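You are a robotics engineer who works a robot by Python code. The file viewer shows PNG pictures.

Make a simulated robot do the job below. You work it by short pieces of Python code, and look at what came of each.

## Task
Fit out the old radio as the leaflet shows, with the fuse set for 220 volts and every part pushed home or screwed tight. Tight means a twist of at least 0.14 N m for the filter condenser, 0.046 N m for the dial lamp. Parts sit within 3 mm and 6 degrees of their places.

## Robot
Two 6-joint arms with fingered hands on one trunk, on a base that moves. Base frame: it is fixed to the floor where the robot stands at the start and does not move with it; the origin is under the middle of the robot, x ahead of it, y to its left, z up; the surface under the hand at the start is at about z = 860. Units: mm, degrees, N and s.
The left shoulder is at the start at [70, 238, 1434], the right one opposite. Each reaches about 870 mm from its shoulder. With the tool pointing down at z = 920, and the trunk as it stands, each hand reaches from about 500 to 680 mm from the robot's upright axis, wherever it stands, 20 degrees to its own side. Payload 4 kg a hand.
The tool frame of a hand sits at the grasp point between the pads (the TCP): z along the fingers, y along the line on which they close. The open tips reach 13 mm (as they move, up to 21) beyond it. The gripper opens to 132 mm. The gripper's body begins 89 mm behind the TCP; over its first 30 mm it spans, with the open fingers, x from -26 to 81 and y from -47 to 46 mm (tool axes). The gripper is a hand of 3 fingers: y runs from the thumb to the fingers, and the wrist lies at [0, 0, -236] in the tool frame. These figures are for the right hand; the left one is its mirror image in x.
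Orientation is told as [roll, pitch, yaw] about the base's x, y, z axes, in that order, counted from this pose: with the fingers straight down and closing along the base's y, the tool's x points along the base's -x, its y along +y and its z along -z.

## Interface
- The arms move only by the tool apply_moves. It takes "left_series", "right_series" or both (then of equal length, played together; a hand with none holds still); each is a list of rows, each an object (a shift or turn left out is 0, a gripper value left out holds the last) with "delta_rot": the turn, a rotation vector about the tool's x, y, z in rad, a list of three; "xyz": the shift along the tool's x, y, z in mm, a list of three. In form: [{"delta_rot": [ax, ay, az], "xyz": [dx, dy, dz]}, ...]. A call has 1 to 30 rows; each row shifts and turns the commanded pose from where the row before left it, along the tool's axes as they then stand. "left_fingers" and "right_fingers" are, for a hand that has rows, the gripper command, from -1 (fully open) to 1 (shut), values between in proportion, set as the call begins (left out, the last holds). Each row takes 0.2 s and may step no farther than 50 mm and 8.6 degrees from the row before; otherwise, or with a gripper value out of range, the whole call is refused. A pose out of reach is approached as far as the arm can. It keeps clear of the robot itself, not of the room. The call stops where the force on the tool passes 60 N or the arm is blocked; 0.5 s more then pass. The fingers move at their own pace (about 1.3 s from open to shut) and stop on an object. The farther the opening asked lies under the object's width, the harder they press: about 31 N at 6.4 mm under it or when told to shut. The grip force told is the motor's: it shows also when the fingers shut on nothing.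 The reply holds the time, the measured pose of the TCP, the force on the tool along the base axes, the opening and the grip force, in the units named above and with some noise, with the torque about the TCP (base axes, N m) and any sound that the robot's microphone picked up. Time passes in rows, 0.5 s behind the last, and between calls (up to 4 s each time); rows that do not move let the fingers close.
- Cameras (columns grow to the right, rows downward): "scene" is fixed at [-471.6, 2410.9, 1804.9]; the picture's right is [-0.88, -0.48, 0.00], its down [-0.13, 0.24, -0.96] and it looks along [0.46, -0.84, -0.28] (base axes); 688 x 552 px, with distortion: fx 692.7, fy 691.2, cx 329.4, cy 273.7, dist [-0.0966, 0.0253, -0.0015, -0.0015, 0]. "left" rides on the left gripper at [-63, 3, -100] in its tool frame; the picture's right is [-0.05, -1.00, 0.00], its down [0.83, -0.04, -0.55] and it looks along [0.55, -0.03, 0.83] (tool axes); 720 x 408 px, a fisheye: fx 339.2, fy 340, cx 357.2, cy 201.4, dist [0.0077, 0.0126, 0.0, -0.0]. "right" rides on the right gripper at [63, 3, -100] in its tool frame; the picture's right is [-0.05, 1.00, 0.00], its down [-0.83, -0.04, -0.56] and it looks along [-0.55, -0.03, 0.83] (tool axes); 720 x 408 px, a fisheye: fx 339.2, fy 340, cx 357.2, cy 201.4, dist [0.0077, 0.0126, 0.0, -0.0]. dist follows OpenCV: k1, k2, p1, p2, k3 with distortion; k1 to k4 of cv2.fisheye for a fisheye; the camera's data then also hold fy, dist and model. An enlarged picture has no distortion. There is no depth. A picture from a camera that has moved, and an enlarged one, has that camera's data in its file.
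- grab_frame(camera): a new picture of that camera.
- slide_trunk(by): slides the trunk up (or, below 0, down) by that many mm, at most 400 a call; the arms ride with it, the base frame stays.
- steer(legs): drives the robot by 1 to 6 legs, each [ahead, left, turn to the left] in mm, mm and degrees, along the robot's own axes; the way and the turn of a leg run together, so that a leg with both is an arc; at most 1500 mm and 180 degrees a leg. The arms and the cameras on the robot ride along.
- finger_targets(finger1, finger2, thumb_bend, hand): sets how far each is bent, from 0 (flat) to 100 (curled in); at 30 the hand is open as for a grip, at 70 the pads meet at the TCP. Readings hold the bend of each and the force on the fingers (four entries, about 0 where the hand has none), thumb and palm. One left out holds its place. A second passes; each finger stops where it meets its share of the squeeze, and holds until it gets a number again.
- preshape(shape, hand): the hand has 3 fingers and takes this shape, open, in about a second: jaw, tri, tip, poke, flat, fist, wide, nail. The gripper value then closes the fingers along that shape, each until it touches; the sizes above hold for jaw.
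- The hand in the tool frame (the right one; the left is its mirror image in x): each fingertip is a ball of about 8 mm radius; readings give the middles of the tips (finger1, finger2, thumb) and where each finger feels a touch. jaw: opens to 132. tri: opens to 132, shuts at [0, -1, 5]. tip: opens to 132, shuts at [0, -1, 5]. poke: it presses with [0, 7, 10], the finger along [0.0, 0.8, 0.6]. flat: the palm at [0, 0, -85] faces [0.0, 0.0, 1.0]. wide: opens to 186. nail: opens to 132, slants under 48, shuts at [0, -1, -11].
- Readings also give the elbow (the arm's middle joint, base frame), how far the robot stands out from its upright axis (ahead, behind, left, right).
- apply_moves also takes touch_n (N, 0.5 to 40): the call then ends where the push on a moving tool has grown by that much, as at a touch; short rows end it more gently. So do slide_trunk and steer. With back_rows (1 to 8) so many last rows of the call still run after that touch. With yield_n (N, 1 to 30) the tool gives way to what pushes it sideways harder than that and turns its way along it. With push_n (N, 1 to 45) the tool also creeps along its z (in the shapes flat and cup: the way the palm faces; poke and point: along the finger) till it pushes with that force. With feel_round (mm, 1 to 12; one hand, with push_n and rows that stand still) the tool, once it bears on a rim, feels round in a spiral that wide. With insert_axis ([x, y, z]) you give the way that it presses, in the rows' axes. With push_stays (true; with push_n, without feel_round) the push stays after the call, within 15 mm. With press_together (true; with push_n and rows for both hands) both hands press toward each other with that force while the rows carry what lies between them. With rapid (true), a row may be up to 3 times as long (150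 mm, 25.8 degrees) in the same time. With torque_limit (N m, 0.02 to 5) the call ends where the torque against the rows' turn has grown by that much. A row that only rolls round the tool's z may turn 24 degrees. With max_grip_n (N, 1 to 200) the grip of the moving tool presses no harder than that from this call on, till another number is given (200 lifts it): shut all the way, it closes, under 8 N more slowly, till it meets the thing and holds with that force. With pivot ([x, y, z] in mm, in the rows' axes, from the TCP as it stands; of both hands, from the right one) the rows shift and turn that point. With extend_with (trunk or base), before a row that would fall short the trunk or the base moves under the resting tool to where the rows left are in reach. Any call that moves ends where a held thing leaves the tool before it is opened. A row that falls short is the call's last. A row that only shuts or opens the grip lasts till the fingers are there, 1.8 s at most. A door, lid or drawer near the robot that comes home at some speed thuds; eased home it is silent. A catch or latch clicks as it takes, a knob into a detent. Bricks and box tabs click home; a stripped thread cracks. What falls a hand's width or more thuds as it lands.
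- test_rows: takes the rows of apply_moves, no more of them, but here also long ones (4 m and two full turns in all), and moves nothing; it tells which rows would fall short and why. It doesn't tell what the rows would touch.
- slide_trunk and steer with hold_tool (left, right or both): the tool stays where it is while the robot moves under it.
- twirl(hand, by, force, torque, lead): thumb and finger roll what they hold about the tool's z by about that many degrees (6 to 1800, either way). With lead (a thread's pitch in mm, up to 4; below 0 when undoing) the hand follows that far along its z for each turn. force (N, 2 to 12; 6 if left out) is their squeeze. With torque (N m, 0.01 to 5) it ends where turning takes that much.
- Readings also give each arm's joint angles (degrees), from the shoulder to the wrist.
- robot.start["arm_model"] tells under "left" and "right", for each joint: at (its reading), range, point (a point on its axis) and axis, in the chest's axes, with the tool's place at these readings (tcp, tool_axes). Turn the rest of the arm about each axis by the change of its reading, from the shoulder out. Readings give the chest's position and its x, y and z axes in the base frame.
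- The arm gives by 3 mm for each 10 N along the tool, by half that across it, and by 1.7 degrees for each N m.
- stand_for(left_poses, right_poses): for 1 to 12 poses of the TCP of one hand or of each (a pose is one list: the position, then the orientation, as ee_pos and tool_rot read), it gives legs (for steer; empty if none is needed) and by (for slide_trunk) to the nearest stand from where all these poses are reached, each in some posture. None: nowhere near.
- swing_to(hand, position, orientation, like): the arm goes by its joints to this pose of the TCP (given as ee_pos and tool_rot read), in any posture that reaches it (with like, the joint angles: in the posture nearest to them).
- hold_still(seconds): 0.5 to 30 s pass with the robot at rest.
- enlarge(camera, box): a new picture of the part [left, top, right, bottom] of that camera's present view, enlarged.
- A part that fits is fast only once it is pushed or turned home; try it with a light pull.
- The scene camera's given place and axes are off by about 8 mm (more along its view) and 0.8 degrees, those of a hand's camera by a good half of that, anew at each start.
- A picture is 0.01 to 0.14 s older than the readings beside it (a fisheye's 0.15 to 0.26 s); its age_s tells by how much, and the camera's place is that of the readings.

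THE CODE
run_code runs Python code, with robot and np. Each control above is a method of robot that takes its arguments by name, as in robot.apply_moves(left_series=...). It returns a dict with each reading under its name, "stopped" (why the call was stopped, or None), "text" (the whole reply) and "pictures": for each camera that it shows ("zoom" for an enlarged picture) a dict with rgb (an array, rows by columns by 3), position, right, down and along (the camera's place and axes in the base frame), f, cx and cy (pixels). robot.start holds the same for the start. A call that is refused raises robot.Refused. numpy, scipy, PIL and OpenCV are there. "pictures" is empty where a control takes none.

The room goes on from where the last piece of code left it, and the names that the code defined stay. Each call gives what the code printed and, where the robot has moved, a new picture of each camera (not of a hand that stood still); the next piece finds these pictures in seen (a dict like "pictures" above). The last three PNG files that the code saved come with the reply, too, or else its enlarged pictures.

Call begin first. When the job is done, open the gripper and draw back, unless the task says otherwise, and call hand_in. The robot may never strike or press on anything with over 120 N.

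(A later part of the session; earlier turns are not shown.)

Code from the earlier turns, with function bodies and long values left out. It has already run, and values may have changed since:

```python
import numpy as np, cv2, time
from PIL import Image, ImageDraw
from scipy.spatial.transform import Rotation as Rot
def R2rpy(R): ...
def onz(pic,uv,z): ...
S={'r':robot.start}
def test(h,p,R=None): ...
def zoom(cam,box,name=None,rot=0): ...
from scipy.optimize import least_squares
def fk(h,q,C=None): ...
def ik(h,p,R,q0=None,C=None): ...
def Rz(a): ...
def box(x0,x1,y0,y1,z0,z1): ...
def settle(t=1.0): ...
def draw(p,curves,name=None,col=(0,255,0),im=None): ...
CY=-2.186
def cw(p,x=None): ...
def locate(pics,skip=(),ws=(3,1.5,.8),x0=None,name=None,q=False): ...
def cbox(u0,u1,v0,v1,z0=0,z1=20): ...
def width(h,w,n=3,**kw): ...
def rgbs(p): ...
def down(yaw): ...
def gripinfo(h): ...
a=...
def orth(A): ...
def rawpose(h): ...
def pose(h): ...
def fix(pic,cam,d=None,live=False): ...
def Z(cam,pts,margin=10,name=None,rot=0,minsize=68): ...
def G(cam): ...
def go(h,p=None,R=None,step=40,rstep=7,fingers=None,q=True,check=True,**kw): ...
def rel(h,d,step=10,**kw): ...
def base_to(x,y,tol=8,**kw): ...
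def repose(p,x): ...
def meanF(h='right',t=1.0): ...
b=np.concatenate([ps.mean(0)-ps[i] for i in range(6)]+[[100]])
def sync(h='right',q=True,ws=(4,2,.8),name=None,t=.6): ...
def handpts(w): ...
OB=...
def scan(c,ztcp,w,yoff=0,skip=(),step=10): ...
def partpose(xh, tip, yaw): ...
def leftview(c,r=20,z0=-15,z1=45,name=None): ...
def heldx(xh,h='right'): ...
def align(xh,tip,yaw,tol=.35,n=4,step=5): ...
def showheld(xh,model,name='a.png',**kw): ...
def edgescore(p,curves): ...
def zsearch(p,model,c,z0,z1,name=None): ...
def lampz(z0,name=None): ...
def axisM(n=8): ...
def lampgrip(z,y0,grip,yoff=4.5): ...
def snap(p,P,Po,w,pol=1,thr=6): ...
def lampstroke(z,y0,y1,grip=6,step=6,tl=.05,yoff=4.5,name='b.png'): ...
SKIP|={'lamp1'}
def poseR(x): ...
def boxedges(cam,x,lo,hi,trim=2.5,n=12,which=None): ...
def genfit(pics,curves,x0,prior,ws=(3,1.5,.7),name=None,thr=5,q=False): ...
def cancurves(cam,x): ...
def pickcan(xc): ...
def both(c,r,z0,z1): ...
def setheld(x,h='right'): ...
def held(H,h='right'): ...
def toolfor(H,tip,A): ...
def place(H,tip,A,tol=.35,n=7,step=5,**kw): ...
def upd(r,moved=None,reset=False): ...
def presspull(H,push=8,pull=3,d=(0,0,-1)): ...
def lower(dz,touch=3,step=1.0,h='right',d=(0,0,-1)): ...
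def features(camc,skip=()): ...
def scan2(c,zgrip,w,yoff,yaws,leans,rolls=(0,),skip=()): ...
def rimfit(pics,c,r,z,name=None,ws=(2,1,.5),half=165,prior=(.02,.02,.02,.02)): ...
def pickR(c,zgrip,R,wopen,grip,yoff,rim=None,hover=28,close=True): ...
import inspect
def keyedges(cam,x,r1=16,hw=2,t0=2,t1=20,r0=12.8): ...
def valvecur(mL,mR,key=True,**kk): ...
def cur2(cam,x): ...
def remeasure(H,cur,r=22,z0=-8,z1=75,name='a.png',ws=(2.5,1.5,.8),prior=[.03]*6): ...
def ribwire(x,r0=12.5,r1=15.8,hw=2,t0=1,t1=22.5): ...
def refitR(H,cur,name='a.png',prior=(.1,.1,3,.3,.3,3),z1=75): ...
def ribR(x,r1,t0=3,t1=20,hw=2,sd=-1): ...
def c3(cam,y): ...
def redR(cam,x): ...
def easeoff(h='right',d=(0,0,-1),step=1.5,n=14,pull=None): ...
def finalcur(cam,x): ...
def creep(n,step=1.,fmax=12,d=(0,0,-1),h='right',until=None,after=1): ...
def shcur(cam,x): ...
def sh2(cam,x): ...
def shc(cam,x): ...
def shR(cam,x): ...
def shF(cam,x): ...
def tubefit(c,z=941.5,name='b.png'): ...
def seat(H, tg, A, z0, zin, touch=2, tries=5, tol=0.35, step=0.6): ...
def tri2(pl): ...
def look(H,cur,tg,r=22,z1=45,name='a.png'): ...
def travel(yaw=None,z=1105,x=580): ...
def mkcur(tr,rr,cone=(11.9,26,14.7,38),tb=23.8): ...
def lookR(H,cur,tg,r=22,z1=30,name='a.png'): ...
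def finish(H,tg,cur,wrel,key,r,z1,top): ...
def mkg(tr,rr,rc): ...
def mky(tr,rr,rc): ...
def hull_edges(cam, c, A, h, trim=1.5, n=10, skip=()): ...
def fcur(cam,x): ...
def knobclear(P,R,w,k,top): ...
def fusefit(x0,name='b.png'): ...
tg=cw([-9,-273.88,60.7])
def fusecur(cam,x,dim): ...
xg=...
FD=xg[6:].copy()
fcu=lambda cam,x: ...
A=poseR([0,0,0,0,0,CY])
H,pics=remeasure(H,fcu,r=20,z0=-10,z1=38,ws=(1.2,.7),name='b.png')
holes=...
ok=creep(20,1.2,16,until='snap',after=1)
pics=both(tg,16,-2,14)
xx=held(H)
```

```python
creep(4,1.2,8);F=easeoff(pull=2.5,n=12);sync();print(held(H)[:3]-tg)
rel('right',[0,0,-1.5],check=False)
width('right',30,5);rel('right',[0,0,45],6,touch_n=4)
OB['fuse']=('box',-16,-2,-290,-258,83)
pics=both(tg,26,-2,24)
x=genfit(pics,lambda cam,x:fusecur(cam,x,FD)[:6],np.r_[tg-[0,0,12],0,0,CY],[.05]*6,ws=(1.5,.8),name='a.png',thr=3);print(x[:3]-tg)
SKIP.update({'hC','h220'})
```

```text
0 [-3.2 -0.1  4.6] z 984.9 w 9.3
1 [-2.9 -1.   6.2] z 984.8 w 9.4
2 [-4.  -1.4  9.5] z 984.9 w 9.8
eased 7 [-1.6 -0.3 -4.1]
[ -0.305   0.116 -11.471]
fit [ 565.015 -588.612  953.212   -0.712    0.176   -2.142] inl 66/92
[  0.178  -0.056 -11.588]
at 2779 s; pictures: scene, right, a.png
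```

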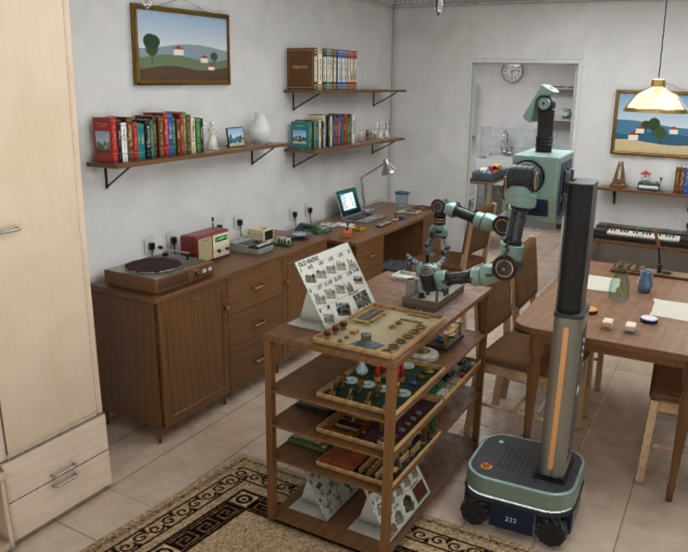

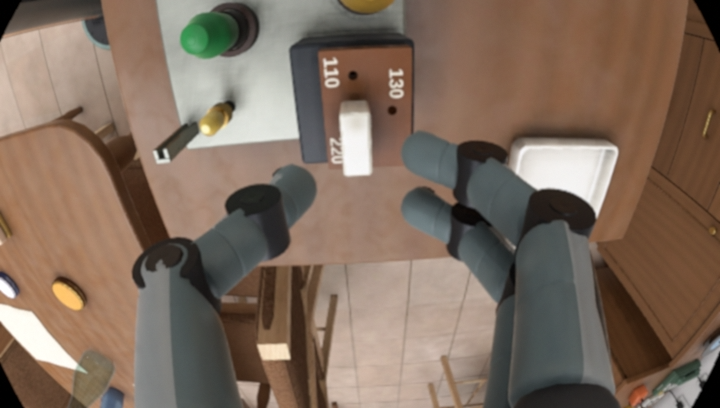

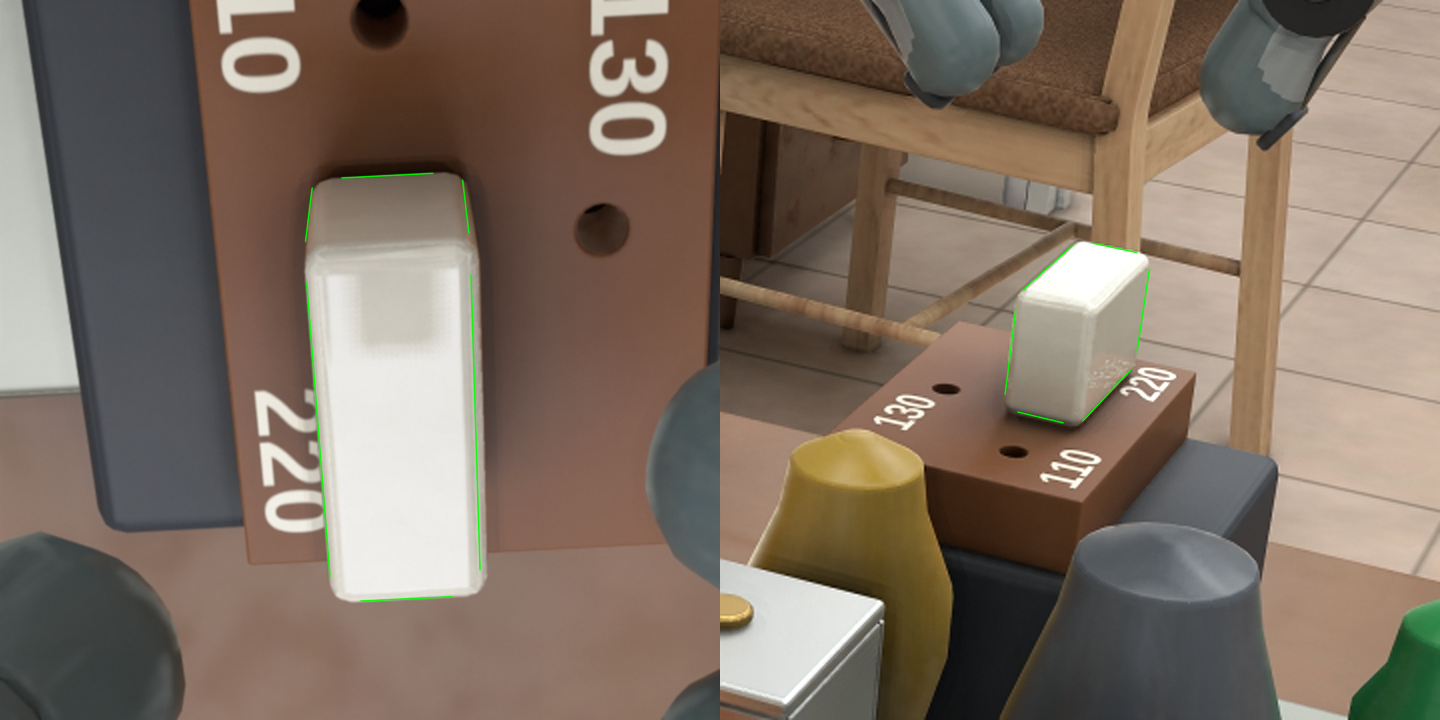

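```python
P,R=pose('right');go('right',[P[0]+15,P[1],1100],R);travel(-90)
base_to(0,230)
DV=[]
for (px,py,pz,yw) in ((600,-75,1040,-90),(610,-70,1020,0)):
    go('right',[px,py,pz],down(yw));settle(.7)
    DV.append(Z('right',box(610,705,-170,30,866,880),4))
g=G('right');Image.fromarray(g['rgb']).save('c.png')
Image.fromarray(DV[0]['rgb']).save('a.png');Image.fromarray(DV[1]['rgb']).save('b.png')
DVL=Z('left',box(610,705,-170,30,866,880),4)
```

```text
base [1.9, 230.7, -0.2]
at 2792 s; pictures: scene, right, left, c.png, a.png, b.png
```

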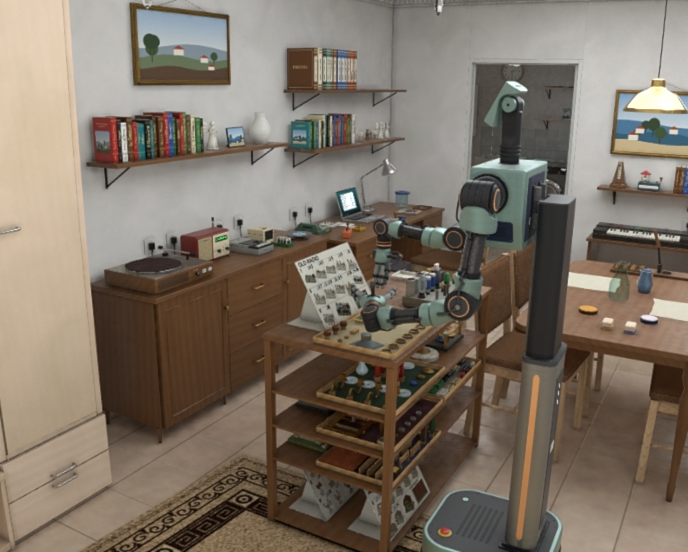

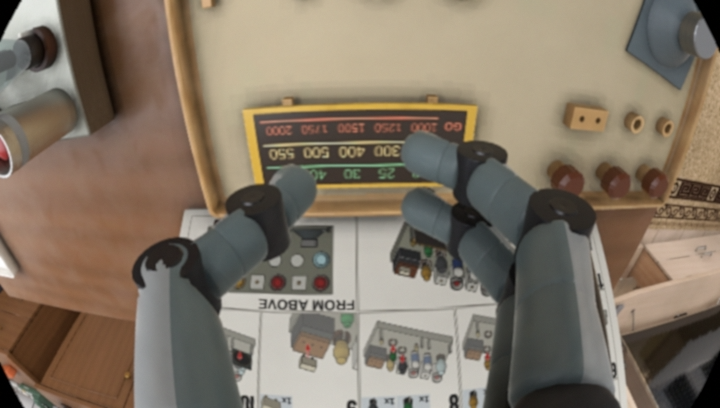

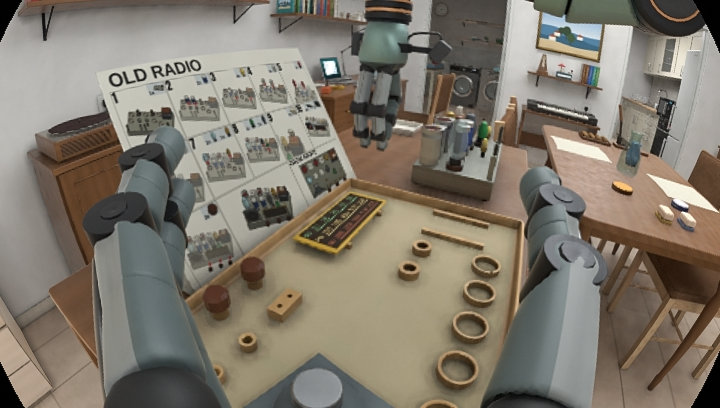

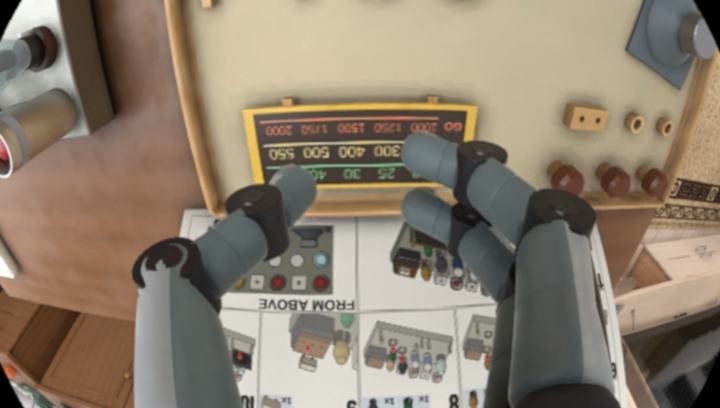

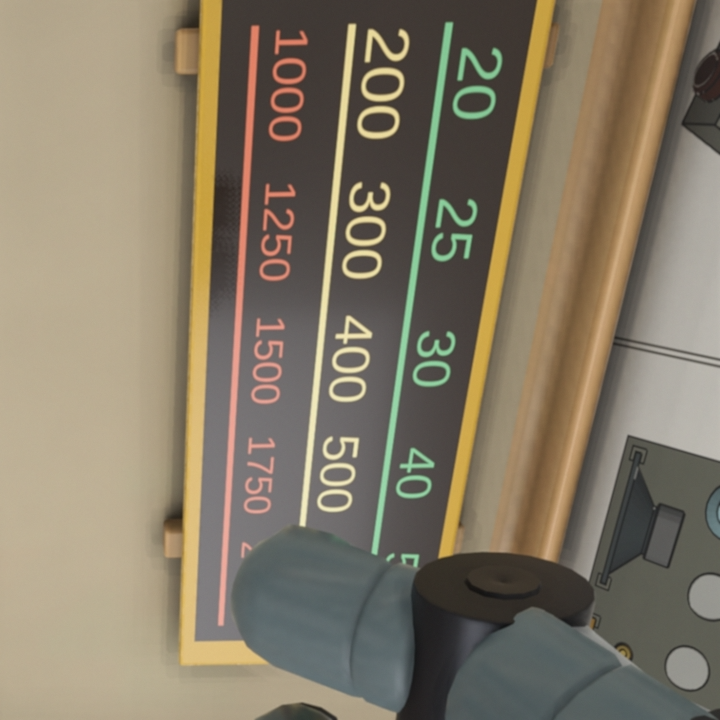

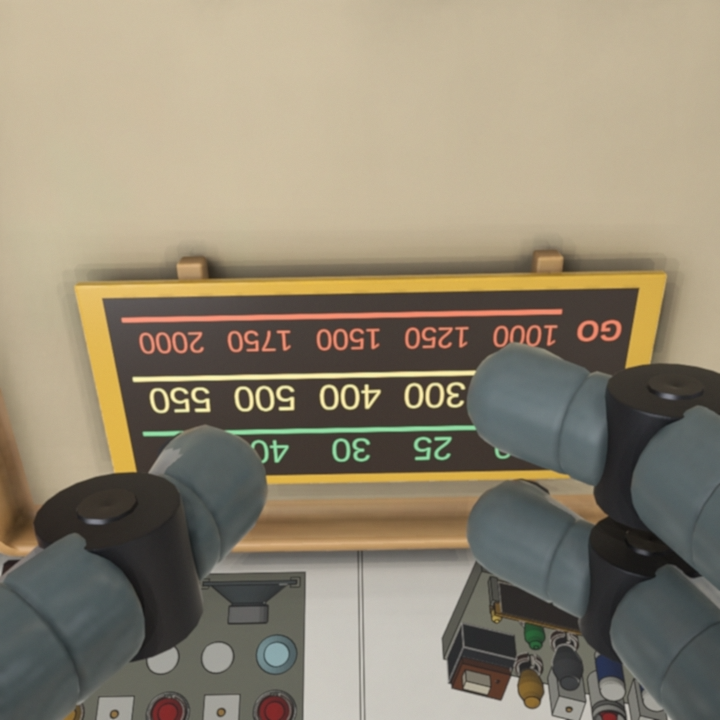

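```python
zoom('right',[160,300,290,408],'a.png',rot=2) if True else None
zoom('right',[225,215,345,305],'b.png',rot=2)
Image.fromarray(DVL['rgb']).save('c.png')
```

```text
at 2792 s; pictures: a.png, b.png, c.png
```

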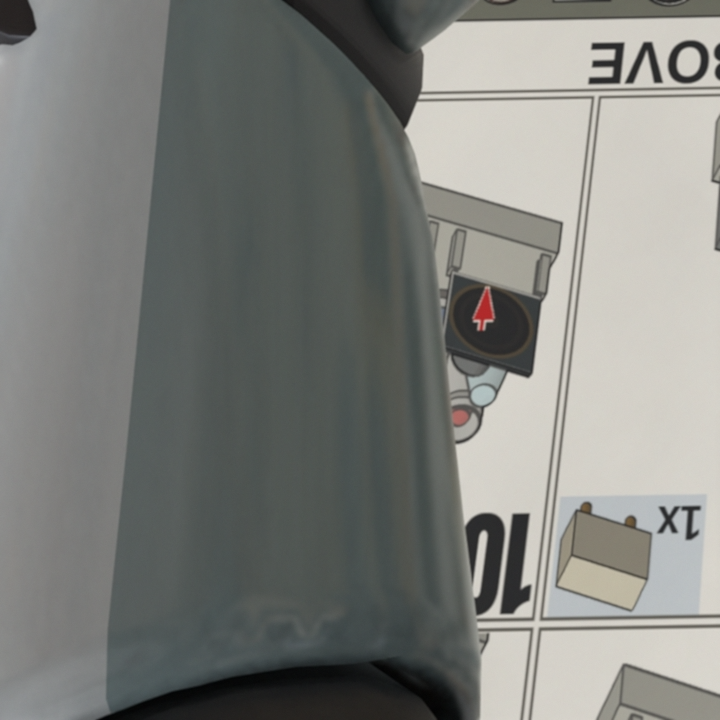

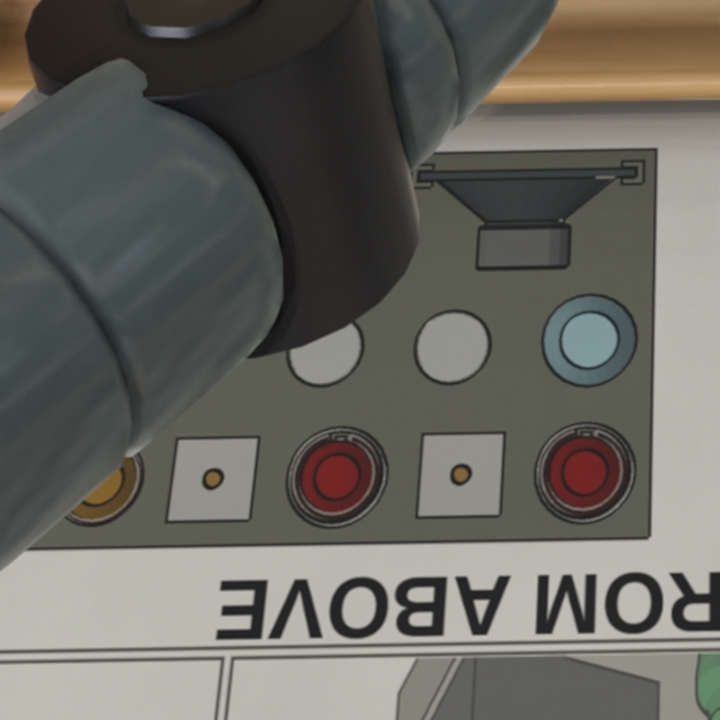

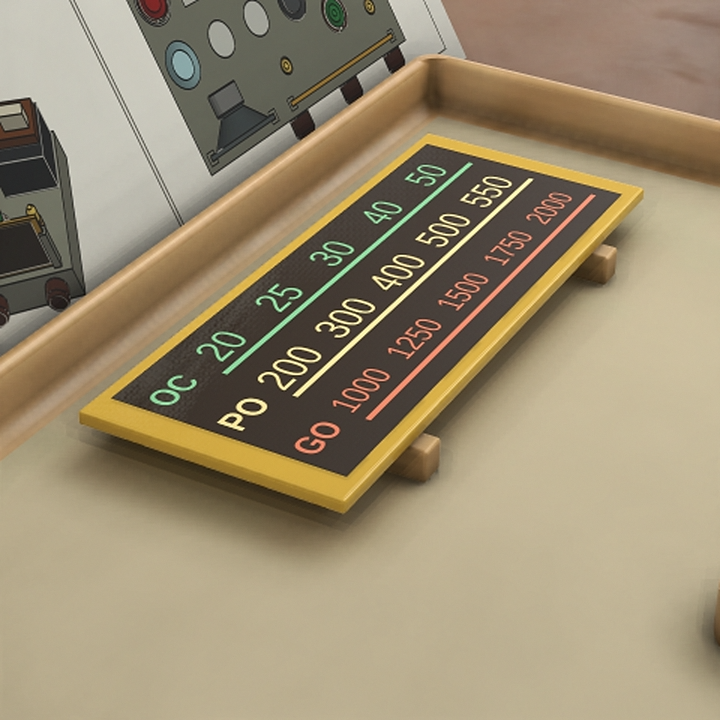

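```python
c1=tri2([(DV[1],(76/2,286/2)),(DVL,(643/2,189/2))]);c2=tri2([(DV[1],(666/2,274/2)),(DVL,(345/2,502/2))]);print(c1,c2,np.linalg.norm(c1-c2))
c3=onz(DVL,[79,412],c1[2]+1);c4=onz(DVL,[429,135],c1[2]+1);print(c3,c4)
cen=(c1+c2+c3+c4)/4
def dcur(cam,x): return hull_edges(cam,np.r_[x[:2],x[2]-x[6]/2],Rz(x[3]),[x[4],x[5],x[6]/2],trim=3,n=14)
xd=genfit(DV+[DVL],dcur,[cen[0],cen[1],cen[2],-2.4,35.5,89.5,4],[.02]*6+[.3],ws=(3,1.5,.8),name='a.png',thr=4)
print('sticks',onz(DV[1],[193,258],873),onz(DV[1],[548,252],873),onz(DV[0],[178,50],873),onz(DV[0],[558,47],873))
print('rim',tri2([(DV[1],(25/2,548/2)),(DVL,(425/2,58/2))]), onz(DV[1],[360,550],885),onz(DV[1],[360,497],866))
```

```text
[ 618.375 -152.737  880.435] [625.464  23.095 878.696] 175.98282125043008
[696.2    23.418 881.435] [ 688.842 -153.294  881.435]
fit [659.285 -67.084 876.066  -2.186  35.823  89.579  -0.313] inl 100/131
sticks [ 612.827 -118.476  873.   ] [617.016 -11.824 873.   ] [620.661 -12.176 873.   ] [700.873 -15.897 873.   ]
rim [ 706.989 -191.197  887.907] [715.397 -73.89  885.   ] [705.011 -73.177 866.   ]
at 2792 s; pictures: none, as the robot has not moved
```

```python
def rect(c,A,hx,hy,n=14,trim=3):
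    out=[]
    for s in (-1,1):
        P=c+np.c_[np.full(n,s*hx),np.linspace(-hy+trim,hy-trim,n),np.zeros(n)]@A.T;out.append((P,P+s*A[:,0]))
        P=c+np.c_[np.linspace(-hx+trim,hx-trim,n),np.full(n,s*hy),np.zeros(n)]@A.T;out.append((P,P+s*A[:,1]))
    return out
def dcur2(cam,x): return dcur(cam,x)+rect(x[:3],Rz(x[3]),x[7],x[8])
def show(pics,cur,x,name,s=600): Image.fromarray(np.hstack([cv2.resize(draw(p,[P for P,Po in cur(p['position'],x)]),(s,s),interpolation=cv2.INTER_AREA) for p in pics])).save(name)
xd=genfit(DV+[DVL],dcur2,[658.5,-65.5,878.5,-2.2,35.5,88.5,4,31.5,80],[.02]*6+[3,.02,.02],ws=(3,1.5,.8),thr=4)
show(DV+[DVL],dcur2,xd,'a.png')
```

```text
fit [658.311 -65.784 881.009  -2.189  35.196  89.065   3.986  31.498  81.455] inl 170/204
at 2792 s; pictures: a.png
```

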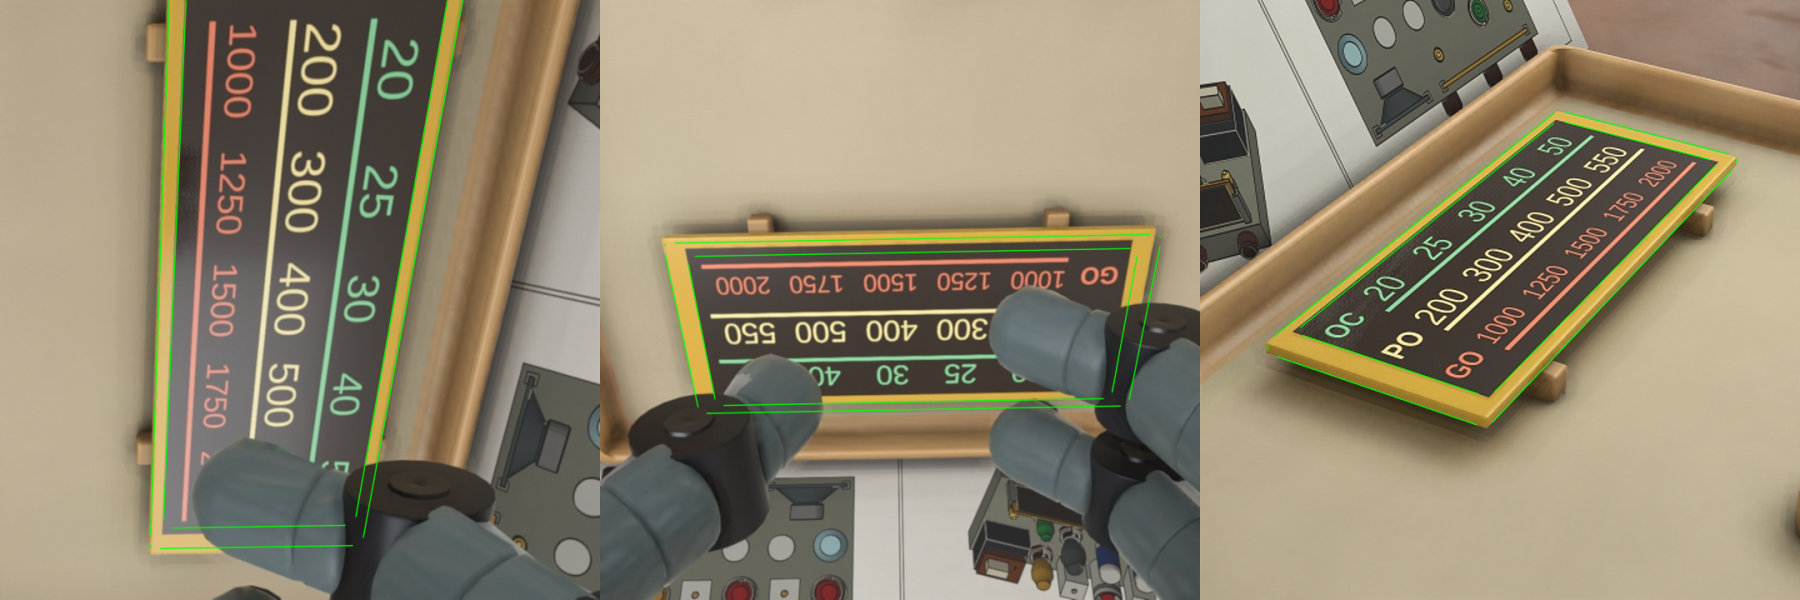

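```python
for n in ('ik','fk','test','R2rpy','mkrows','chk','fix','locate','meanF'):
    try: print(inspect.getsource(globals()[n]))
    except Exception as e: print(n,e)
def Ry(a): return Rot.from_euler('y',a,degrees=True).as_matrix()
def Rx(a): return Rot.from_euler('x',a,degrees=True).as_matrix()
Rd=Rz(CY)@Ry(-90)@down(-90);print(Rd.round(2),R2rpy(Rd))
print({k:v for k,v in S['r'].items() if 'joint' in k or 'elbow' in k or 'trunk' in k})
print([ (j['range'],j['at']) for j in robot.start['arm_model']['right']['joints']] if 'joints' in robot.start['arm_model']['right'] else robot.start['arm_model']['right'])
```

```text
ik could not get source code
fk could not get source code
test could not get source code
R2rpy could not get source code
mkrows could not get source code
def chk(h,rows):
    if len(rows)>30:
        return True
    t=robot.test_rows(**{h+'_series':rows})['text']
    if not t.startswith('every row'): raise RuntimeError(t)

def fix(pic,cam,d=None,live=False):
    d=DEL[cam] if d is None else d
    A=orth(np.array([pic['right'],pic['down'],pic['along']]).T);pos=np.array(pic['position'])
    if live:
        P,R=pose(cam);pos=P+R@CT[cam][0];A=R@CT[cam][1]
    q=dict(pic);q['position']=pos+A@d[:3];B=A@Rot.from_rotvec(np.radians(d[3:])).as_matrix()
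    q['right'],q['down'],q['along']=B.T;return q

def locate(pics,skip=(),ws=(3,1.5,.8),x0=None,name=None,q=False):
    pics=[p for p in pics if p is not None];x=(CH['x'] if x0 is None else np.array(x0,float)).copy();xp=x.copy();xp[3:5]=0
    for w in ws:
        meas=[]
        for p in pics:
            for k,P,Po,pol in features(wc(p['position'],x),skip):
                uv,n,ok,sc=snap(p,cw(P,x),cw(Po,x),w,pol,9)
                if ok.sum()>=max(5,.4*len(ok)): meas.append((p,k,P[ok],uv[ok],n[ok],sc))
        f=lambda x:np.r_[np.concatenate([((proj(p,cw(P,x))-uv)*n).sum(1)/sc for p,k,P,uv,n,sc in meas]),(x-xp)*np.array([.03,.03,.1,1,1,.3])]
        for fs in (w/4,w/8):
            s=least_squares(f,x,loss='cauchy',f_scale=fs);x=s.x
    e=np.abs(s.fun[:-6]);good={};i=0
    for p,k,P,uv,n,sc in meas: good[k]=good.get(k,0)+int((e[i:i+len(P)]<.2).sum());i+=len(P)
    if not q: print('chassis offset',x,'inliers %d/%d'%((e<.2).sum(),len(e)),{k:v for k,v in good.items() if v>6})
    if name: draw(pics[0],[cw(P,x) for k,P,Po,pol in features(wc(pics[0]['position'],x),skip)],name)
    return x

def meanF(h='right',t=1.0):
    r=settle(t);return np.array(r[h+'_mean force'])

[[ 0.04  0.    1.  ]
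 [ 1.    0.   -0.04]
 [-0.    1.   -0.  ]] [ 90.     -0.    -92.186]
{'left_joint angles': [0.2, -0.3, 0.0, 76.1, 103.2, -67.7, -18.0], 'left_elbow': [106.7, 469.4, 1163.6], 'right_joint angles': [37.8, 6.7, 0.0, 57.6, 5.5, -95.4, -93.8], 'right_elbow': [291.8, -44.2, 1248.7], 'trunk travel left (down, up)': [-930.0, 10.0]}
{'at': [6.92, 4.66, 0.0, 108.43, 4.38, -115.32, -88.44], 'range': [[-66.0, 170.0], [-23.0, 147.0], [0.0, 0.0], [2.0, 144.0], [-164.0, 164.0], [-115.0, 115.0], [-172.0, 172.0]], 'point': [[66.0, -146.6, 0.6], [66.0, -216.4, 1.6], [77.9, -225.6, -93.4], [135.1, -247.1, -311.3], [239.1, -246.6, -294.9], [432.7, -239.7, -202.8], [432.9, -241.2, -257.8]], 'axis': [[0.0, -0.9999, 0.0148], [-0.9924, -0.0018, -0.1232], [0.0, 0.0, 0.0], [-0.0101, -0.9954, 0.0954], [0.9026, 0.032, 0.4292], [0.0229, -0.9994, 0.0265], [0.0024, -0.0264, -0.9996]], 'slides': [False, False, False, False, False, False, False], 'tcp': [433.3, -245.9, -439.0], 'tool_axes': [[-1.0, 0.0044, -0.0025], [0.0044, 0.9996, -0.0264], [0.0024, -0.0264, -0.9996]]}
at 2792 s; pictures: none, as the robot has not moved
```

```python
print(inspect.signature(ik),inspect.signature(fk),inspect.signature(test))
print([k for k in S['r'].keys()])
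print({k:v for k,v in S['r'].items() if 'chest' in k})
print(robot.start['arm_model']['left'])
```

```text
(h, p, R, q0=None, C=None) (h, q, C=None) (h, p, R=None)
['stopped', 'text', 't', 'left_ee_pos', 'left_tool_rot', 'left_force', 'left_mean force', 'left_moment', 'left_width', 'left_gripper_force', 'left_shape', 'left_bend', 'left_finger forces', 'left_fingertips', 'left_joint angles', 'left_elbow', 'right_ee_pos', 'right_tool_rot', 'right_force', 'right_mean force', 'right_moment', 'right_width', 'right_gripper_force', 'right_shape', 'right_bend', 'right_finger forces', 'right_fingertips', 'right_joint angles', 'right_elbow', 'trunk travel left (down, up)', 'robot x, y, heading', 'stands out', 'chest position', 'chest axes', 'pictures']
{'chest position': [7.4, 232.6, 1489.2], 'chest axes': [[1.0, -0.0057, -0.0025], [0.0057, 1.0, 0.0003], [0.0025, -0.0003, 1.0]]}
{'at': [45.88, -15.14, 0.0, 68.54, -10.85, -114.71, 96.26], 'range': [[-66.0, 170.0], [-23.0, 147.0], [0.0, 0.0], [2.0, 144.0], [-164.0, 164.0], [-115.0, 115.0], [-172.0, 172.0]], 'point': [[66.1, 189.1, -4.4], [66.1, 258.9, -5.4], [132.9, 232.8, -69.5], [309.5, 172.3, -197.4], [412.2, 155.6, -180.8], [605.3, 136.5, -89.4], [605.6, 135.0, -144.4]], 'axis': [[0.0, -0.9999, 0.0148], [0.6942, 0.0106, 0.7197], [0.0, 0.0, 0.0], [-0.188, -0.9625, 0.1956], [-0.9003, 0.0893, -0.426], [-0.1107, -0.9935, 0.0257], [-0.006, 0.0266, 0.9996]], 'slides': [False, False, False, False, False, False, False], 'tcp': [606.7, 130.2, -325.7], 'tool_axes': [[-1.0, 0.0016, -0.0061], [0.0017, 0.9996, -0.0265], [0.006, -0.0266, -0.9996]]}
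at 2792 s; pictures: none, as the robot has not moved
```

```python
AM=robot.start['arm_model']
def fk2(h,q,C):
    m=AM[h];Rr=np.eye(3);t=np.zeros(3);pts=[]
    for i in range(7):
        pts.append(Rr@np.array(m['point'][i])+t)
        if i==2: continue
        a=np.array(m['axis'][i]);a=a/np.linalg.norm(a);Q=Rot.from_rotvec(a*np.radians(q[i]-m['at'][i])).as_matrix();p=np.array(m['point'][i])
        t=Rr@(p-Q@p)+t;Rr=Rr@Q
    return C+Rr@np.array(m['tcp'])+t,Rr@np.array(m['tool_axes']).T,C+np.array(pts)
def ik2(h,p,R,q0,C):
    idx=[0,1,3,4,5,6];q=np.array(q0,float);rg=np.array(AM[h]['range'])[idx]
    def f(x):
        q[idx]=x;P,Rr,_=fk2(h,q,C);return np.r_[P-p,300*Rot.from_matrix(R.T@orth(Rr)).as_rotvec()]
    s=least_squares(f,np.clip(q[idx],rg[:,0]+.1,rg[:,1]-.1),bounds=(rg[:,0],rg[:,1]));q[idx]=s.x;return q.copy(),np.linalg.norm(s.fun)
def chest(bx,by,tr): return np.array([bx+5.5,by+2,1439.2+tr])
def follow(h,q0,C,poses,n=8,verbose=True):
    q=np.array(q0,float);P,R,_=fk2(h,q,C);R=orth(R)
    for p1,R1 in poses:
        p1=np.array(p1,float);rv=Rot.from_matrix(R.T@R1).as_rotvec();worst=0;m5=1e9
        for s in np.linspace(0,1,n+1)[1:]:
            q,e=ik2(h,P+(p1-P)*s,R@Rot.from_rotvec(rv*s).as_matrix(),q,C);worst=max(worst,e);m5=min(m5,abs(q[5]))
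        P,R=p1,R1
        if verbose: print('q',q.round(0),'err %.1f minwrist %.0f'%(worst,m5),'elbow',(fk2(h,q,C)[2][3]-C*[1,1,0]).round(0))
    return q
r=S['r'];C=np.array(r['chest position']);print(fk2('right',r['right_joint angles'],C)[0],r['right_ee_pos'],fk2('left',r['left_joint angles'],C)[0],r['left_ee_pos'])
qR=np.array(r['right_joint angles']);qL=np.array(r['left_joint angles'])
for bx,tr in ((-100,50),(-200,50),(-200,-50),(-250,-100)):
    print('base',bx,tr);C=chest(bx,-205,tr)
    follow('right',qR,C,[([bx+580,-505,1050+tr],down(-90)),([bx+620,-505,1050+tr],Ry(-45)@down(-90)),([bx+640,-505,1050+tr],Rd),([441,-505,1030],Rd),([441,-505,958],Rd)])
```

```text
[ 610.273  -50.022 1024.725] [609.5, -68.0, 1017.5] [ 503.983  270.629 1092.359] [506.4, 251.7, 1093.5]
base -100 50
q [  35.   11.    0.   76.   11. -111.   -3.] err 0.0 minwrist 98 elbow [ 270. -283. 1251.]
q [  8.  17.   0. 101.  15. -64.   4.] err 0.0 minwrist 64 elbow [ 140. -312. 1192.]
q [  -1.   10.    0.   83. -161.   -8.  172.] err 2.4 minwrist 2 elbow [  90. -278. 1176.]
q [ -15.    9.    0.   83. -162.  -20.  172.] err 12.3 minwrist 10 elbow [  16. -271. 1178.]
q [  -8.    5.    0.   66. -164.  -31.  172.] err 32.3 minwrist 22 elbow [  50. -252. 1171.]
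base -200 50
q [  35.   11.    0.   76.   11. -111.   -3.] err 0.0 minwrist 98 elbow [ 270. -283. 1251.]
q [  8.  17.   0. 101.  15. -64.   4.] err 0.0 minwrist 64 elbow [ 140. -312. 1192.]
q [  -1.   10.    0.   83. -161.   -8.  172.] err 2.4 minwrist 2 elbow [  90. -278. 1176.]
q [   3.    7.    0.   67. -164.  -19.  172.] err 20.1 minwrist 9 elbow [ 112. -258. 1175.]
q [  10.    4.    0.   47. -164.  -30.  171.] err 41.7 minwrist 20 elbow [ 149. -242. 1181.]
base -200 -50
q [  35.   11.    0.   76.   11. -111.   -3.] err 0.0 minwrist 98 elbow [ 270. -283. 1151.]
q [  8.  17.   0. 101.  15. -64.   4.] err 0.0 minwrist 64 elbow [ 140. -312. 1092.]
q [  -1.   10.    0.   83. -161.   -8.  172.] err 2.4 minwrist 2 elbow [  90. -278. 1076.]
q [  -2.   11.    0.   89. -138.   -4.  150.] err 1.4 minwrist 4 elbow [  86. -285. 1077.]
q [   1.    8.    0.   74. -163.  -14.  172.] err 13.1 minwrist 5 elbow [ 102. -264. 1075.]
base -250 -100
q [  35.   11.    0.   76.   11. -111.   -3.] err 0.0 minwrist 98 elbow [ 270. -283. 1101.]
q [  8.  17.   0. 101.  15. -64.   4.] err 0.0 minwrist 64 elbow [ 140. -312. 1042.]
q [  -1.   10.    0.   83. -161.   -8.  172.] err 2.4 minwrist 2 elbow [  90. -278. 1026.]
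q [ 7. 11.  0. 88. -9. -5. 21.] err 0.6 minwrist 1 elbow [ 133. -285. 1033.]
q [   8.    9.    0.   74. -163.   -7.  172.] err 7.3 minwrist 1 elbow [ 140. -268. 1032.]
at 2792 s; pictures: none, as the robot has not moved
```

```python
def margin(h,q):
    rg=np.array(AM[h]['range']);idx=[0,1,3,4,5,6];return np.minimum(q-rg[:,0],rg[:,1]-q)[idx].min()
def allik(h,p,R,C):
    out=[]
    for q4 in (-120,-60,0,60,120):
        for q5 in (-50,50):
            for q6 in (-100,0,100):
                q,e=ik2(h,np.array(p,float),R,[10,20,0,80,q4,q5,q6],C)
                if e<1 and not any(np.abs(q-o).max()<3 for o in out): out.append(q)
    return out
for bx,dy,tr in ((-60,-300,50),(-60,-450,50),(-60,-500,0),(-60,-500,-100),(-60,-150,50),(-60,-50,0),(-100,-300,-250),(-100,-400,-200),(-60,-560,-100)):
    C=chest(bx,-505-dy,tr);print(bx,dy,tr,[(q.round(0).tolist(),(fk2('right',q,C)[2][3]-C*[1,1,0]).round(0).tolist()) for q in allik('right',[441,-505,958],Rd,C)])
```

```text
-60 -300 50 [([-12.0, 8.0, 0.0, 64.0, 6.0, 38.0, 4.0], [30.0, -266.0, 1175.0])]
-60 -450 50 [([-4.0, 23.0, 0.0, 45.0, 5.0, 48.0, 20.0], [75.0, -345.0, 1196.0])]
-60 -500 0 [([-10.0, 31.0, 0.0, 56.0, 11.0, 42.0, 24.0], [48.0, -386.0, 1168.0])]
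-60 -500 -100 [([-26.0, 46.0, 0.0, 85.0, 43.0, 29.0, 5.0], [-4.0, -448.0, 1129.0])]
-60 -150 50 [([-12.0, -10.0, 0.0, 64.0, 0.0, 38.0, -9.0], [30.0, -168.0, 1175.0])]
-60 -50 0 []
-100 -300 -250 [([-21.0, 28.0, 0.0, 127.0, -31.0, -22.0, 57.0], [-5.0, -371.0, 918.0]), ([-21.0, 28.0, 0.0, 127.0, 149.0, 23.0, -123.0], [-5.0, -371.0, 917.0])]
-100 -400 -200 [([-26.0, 48.0, 0.0, 112.0, -76.0, -21.0, 121.0], [-0.0, -457.0, 1038.0]), ([-26.0, 48.0, 0.0, 112.0, 104.0, 21.0, -59.0], [-0.0, -457.0, 1038.0])]
-60 -560 -100 [([-22.0, 49.0, 0.0, 74.0, -147.0, -34.0, -160.0], [15.0, -461.0, 1138.0]), ([-22.0, 49.0, 0.0, 74.0, 33.0, 34.0, 20.0], [15.0, -461.0, 1138.0])]
at 2792 s; pictures: none, as the robot has not moved
```

```python
travel(-90);base_to(-60,-205)
def cur(h): r=S['r'];return np.array(r[h+'_joint angles']),np.array(r['chest position'])
def fkc(h):
    # fk with the present offset taken out
    q,C=cur(h);P,R,_=fk2(h,q,C);return C+(rawpose(h)[0]-P)
def plan_swing(h,p,R,qguess):
    q0,_=cur(h);C=fkc(h);q1,e=ik2(h,np.array(p,float),R,qguess,C);print('from',q0,'to',q1.round(0),'err',round(e,1))
    for s in np.linspace(0,1,7):
        P,Rr,pts=fk2(h,q0+(q1-q0)*s,C);print('  ',P.round(0),'dir',Rr[:,2].round(2),'elbow',pts[3].round(0))
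    return q1
q1=plan_swing('right',[520,-510,1130],Rd,[-12,8,0,80,6,25,4])
```

```text
base [-59.1, -211.1, -0.1]
from [  35.5    7.3    0.    78.9    5.6 -114.4   -2.3] to [-14.   8.   0. 103.  90.   4. -82.] err 0.0
   [ 523. -519. 1106.] dir [ 0.   -0.03 -1.  ] elbow [ 223. -502. 1238.]
   [ 556. -463. 1070.] dir [ 0.27  0.2  -0.94] elbow [ 187. -503. 1210.]
   [ 575. -411. 1068.] dir [ 0.49  0.41 -0.76] elbow [ 147. -504. 1189.]
   [ 581. -383. 1091.] dir [ 0.69  0.52 -0.5 ] elbow [ 104. -505. 1173.]
   [ 576. -393. 1122.] dir [ 0.85  0.48 -0.23] elbow [  60. -505. 1163.]
   [ 558. -439. 1140.] dir [ 0.96  0.27 -0.04] elbow [  14. -506. 1160.]
   [ 520. -510. 1130.] dir [ 1.   -0.04  0.  ] elbow [ -31. -506. 1163.]
at 2799 s; pictures: scene, right, left
```

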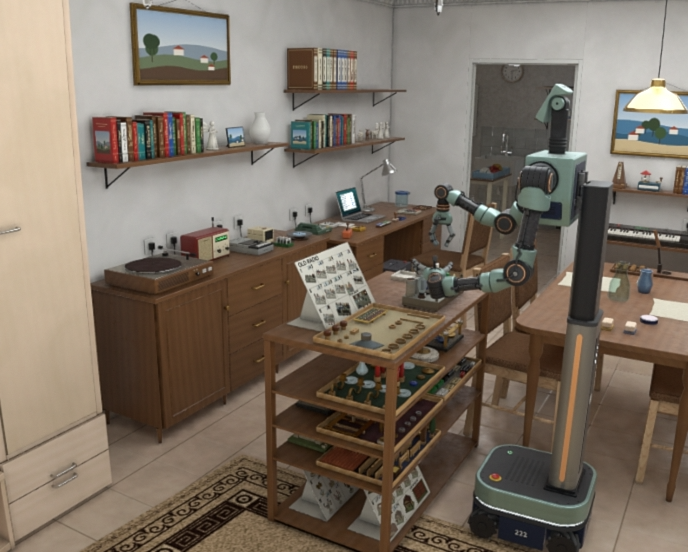

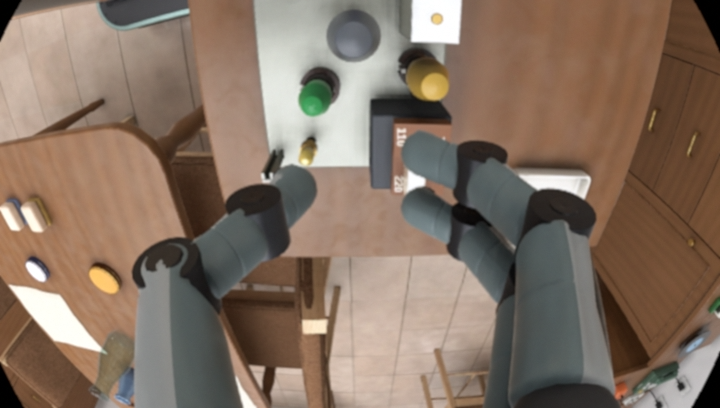

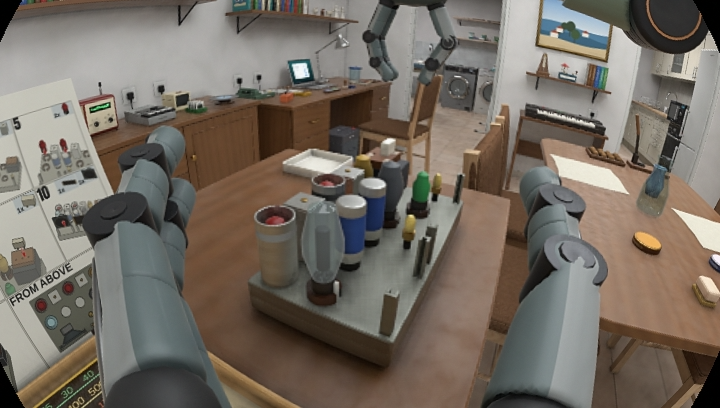

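```python
q1=plan_swing('right',[430,-510,1060],Rd,[-20,8,0,90,6,20,4])
gr=G('right');gl=G('left');gs=G('scene')
a=zoom('right',[130,90,400,408],'a.png');b=zoom('left',[430,80,560,330],'b.png')
a=fix(a,'right',live=True);b=fix(b,'left',live=True)
```

```text
from [  35.5    7.3    0.    78.9    5.6 -114.4   -2.3] to [-26.   7.   0.  99.  18.  17. -10.] err 0.0
   [ 523. -519. 1106.] dir [ 0.   -0.03 -1.  ] elbow [ 223. -502. 1238.]
   [ 549. -512. 1044.] dir [ 0.26 -0.   -0.96] elbow [ 177. -503. 1204.]
   [ 560. -503. 1006.] dir [ 0.5   0.03 -0.86] elbow [ 125. -503. 1179.]
   [ 555. -495.  990.] dir [ 0.71  0.05 -0.7 ] elbow [  70. -503. 1164.]
   [ 532. -493.  996.] dir [ 0.87  0.05 -0.49] elbow [  13. -503. 1159.]
   [ 490. -498. 1021.] dir [ 0.97  0.02 -0.25] elbow [ -44. -502. 1164.]
   [ 430. -510. 1060.] dir [ 1.   -0.04  0.  ] elbow [ -99. -502. 1180.]
Traceback (most recent call last):
  File "code200", line 2, in <module>
    gr=G('right');gl=G('left');gs=G('scene')
                                  ~^^^^^^^^^
  File "code45", line 44, in G
    def G(cam): return fix(grab(cam),cam,live=True)
                       ~~~^^^^^^^^^^^^^^^^^^^^^^^^^
  File "code45", line 35, in fix
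    d=DEL[cam] if d is None else d
      ~~~^^^^^
KeyError: 'scene'
at 2799 s; pictures: none, as the robot has not moved
```

```python
q0,_=cur('right');C=fkc('right')
def Rp(p,yaw=CY): return Rz(yaw)@Ry(-p)@down(-90)
qa=follow('right',q0,C,[([500,-515,1080],Rp(20,0)),([450,-510,1060],Rp(45,0)),([430,-510,1050],Rp(58,0))])
qb,e=ik2('right',np.array([425,-510,1055.]),Rp(90,0),[-20,8,0,90,6,20,4],C);print(qb)
for s in np.linspace(0,1,5): print(fk2('right',qa+(qb-qa)*s,C)[0].round(0))
gr=G('right');gl=G('left')
a=zoom('right',[130,90,400,408],'a.png');b=zoom('left',[430,80,560,330],'b.png')
a=fix(a,'right',live=True);b=fix(b,'left',live=True)
```

```text
q [ 15.  11.   0. 102.  12. -97.   3.] err 0.0 minwrist 97 elbow [ 178. -282. 1183.]
q [-13.  15.   0. 120.   9. -61.   8.] err 0.0 minwrist 61 elbow [  25. -302. 1170.]
q [-24.  14.   0. 119.   4. -36.  11.] err 0.0 minwrist 36 elbow [ -33. -299. 1183.]
[-26.742   8.64    0.     98.396  12.36   18.325  -3.173]
[ 430. -510. 1050.]
[ 439. -503. 1048.]
[ 442. -500. 1048.]
[ 437. -503. 1051.]
[ 425. -510. 1055.]
at 2799 s; pictures: a.png, b.png
```

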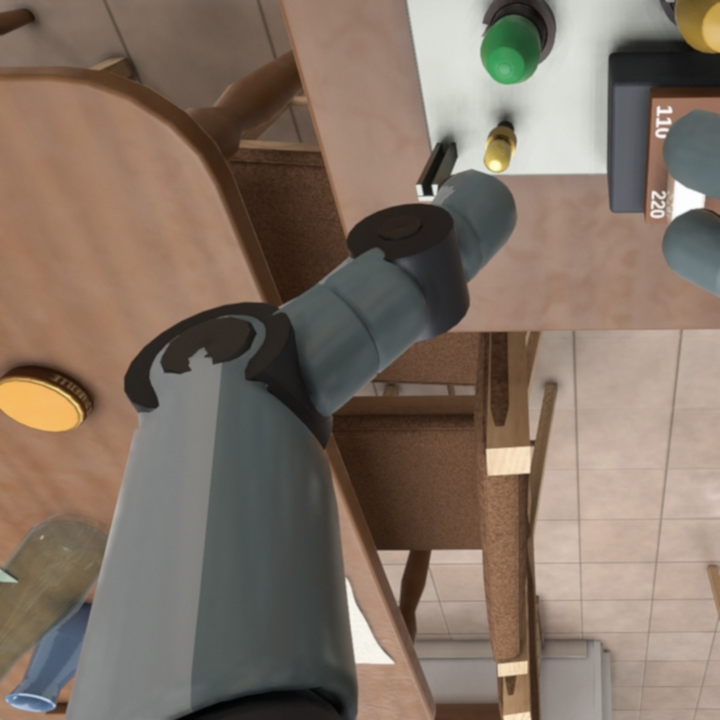

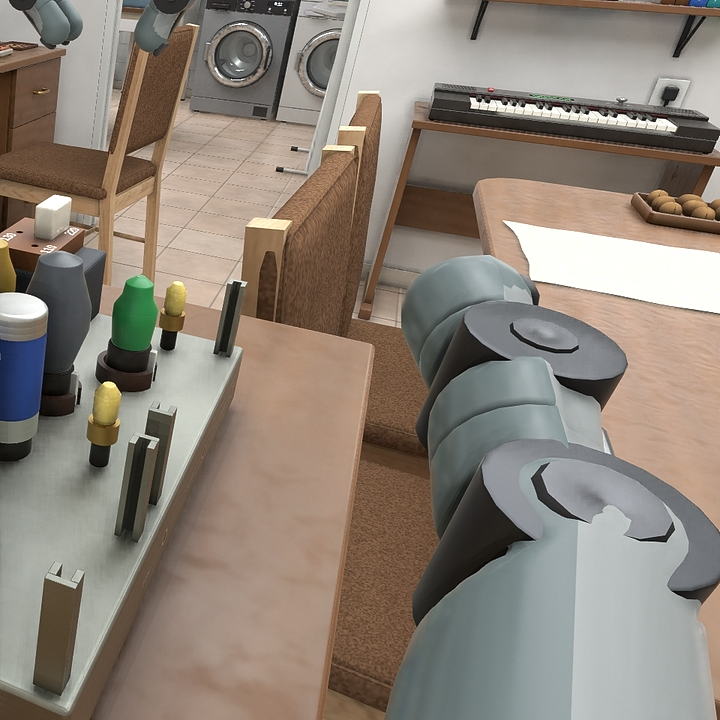

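```python
def tri3(pl):
    Am=np.zeros((3,3));bb=np.zeros(3)
    for p,uv in pl:
        d=p['along']+p['right']*(uv[0]-p['cx'])/p['f']+p['down']*(uv[1]-p['cy'])/p['f'];d=d/np.linalg.norm(d);M=np.eye(3)-np.outer(d,d);Am+=M;bb+=M@p['position']
    return np.linalg.solve(Am,bb)
print('chair post',tri3([(a,(509,460)),(b,(269,222))]))
print('dining table edge',[onz(a,uv,750).round(0) for uv in ((10,68),(120,75),(205,140),(280,310),(430,700))])
print('work table',[onz(a,uv,860).round(0) for uv in ((280,0),(345,240),(450,331))],onz(b,(374,344),860))
go('right',[500,-515,1080],Rp(20,0));go('right',[450,-510,1060],Rp(45,0));go('right',[430,-510,1050],Rp(58,0))
print(cur('right')[0])
def swing(h,p,R,like):
    r=upd(robot.swing_to(hand=h,position=[float(v) for v in p],orientation=[float(v) for v in R2rpy(R)],like=[float(v) for v in like]),reset=True)
    if r['stopped']: print('STOP',r['stopped'])
    r=upd(robot.hold_still(seconds=.7),reset=True);print('swung',r[h+'_ee_pos'],r[h+'_tool_rot'],r[h+'_joint angles']);return r
t0=S['r']['t'];swing('right',[425,-510,1055],Rp(90,0),qb);print(S['r']['t']-t0)
```

```text
chair post [ 445.7   -855.854  919.705]
dining table edge [array([  67., -579.,  750.]), array([ 150., -589.,  750.]), array([ 195., -647.,  750.]), array([ 195., -835.,  750.]), array([  154., -1842.,   750.])]
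work table [array([ 351., -519.,  860.]), array([ 343., -681.,  860.]), array([ 403., -772.,  860.])] [ 340.716 -769.351  860.   ]
[-24.4  14.1   0.  118.4   2.7 -35.6  11. ]
swung [425.0, -510.0, 1056.0] [89.7, 0.0, -90.2] [-26.3, 8.7, 0.0, 97.8, 12.7, 18.4, -5.3]
2.599999999999909
at 2807 s; pictures: scene, right
```

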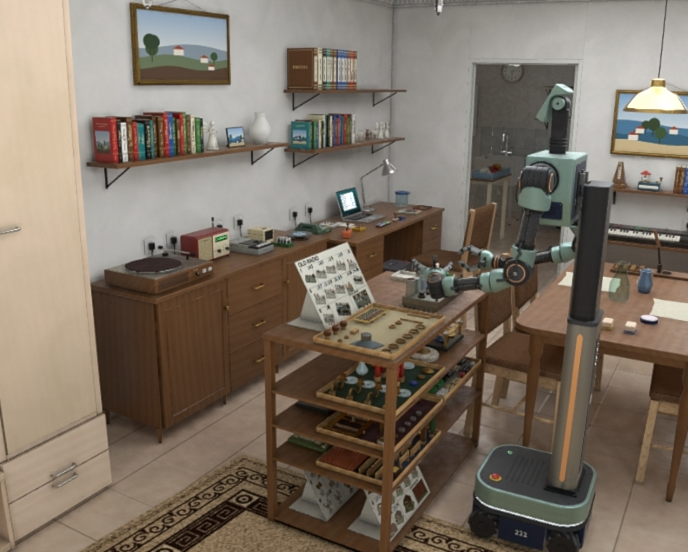

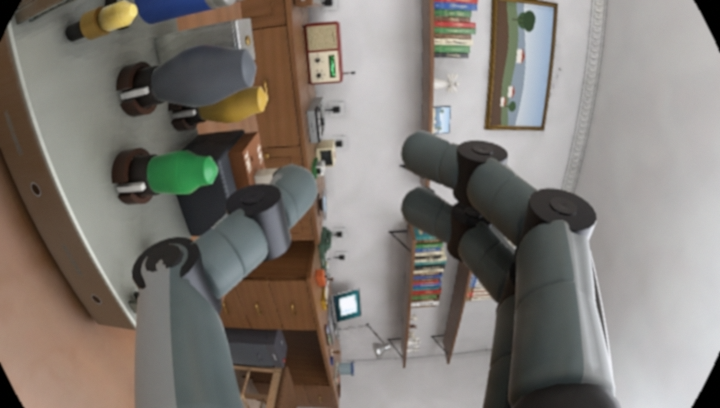

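```python
FV=[]
def regview(h,pts,skip=None):
    wide=[Z(h,cbox(-140,25,-150,25),0),Z(h,cbox(-140,25,-300,-125),0)];z=Z(h,pts,0)
    x=locate([w for w in wide+[z] if w is not None],SKIP,(4,2,.8),q=False);return repose(z,x)
def cb(u0,u1,v0,v1,z0,z1): return cw(box(u0,u1,v0,v1,z0,z1))
go('right',[385,-500,1000],Rd);go('right',[380,-430,960],Rd);settle(.7);print(cur('right')[0])
sync(name='c.png',q=False)
g=G('right');Image.fromarray(np.rot90(g['rgb'])).save('b.png')
p=Z('right',cb(-142,-142,-300,-90,-44,0),0);Image.fromarray(np.rot90(p['rgb'])).save('a.png')
```

```text
[-22.9  -5.3   0.   73.9  -0.1  39.4  -5.8]
chassis offset [-0.391 -0.213  0.873 -0.01  -0.241  0.31 ] inliers 155/185 {'grey': 23, 'p2': 17, 'p3': 30, 'cond1*': 28, 'cond2*': 43, 'p4': 8}
at 2811 s; pictures: scene, right, c.png, b.png, a.png
```

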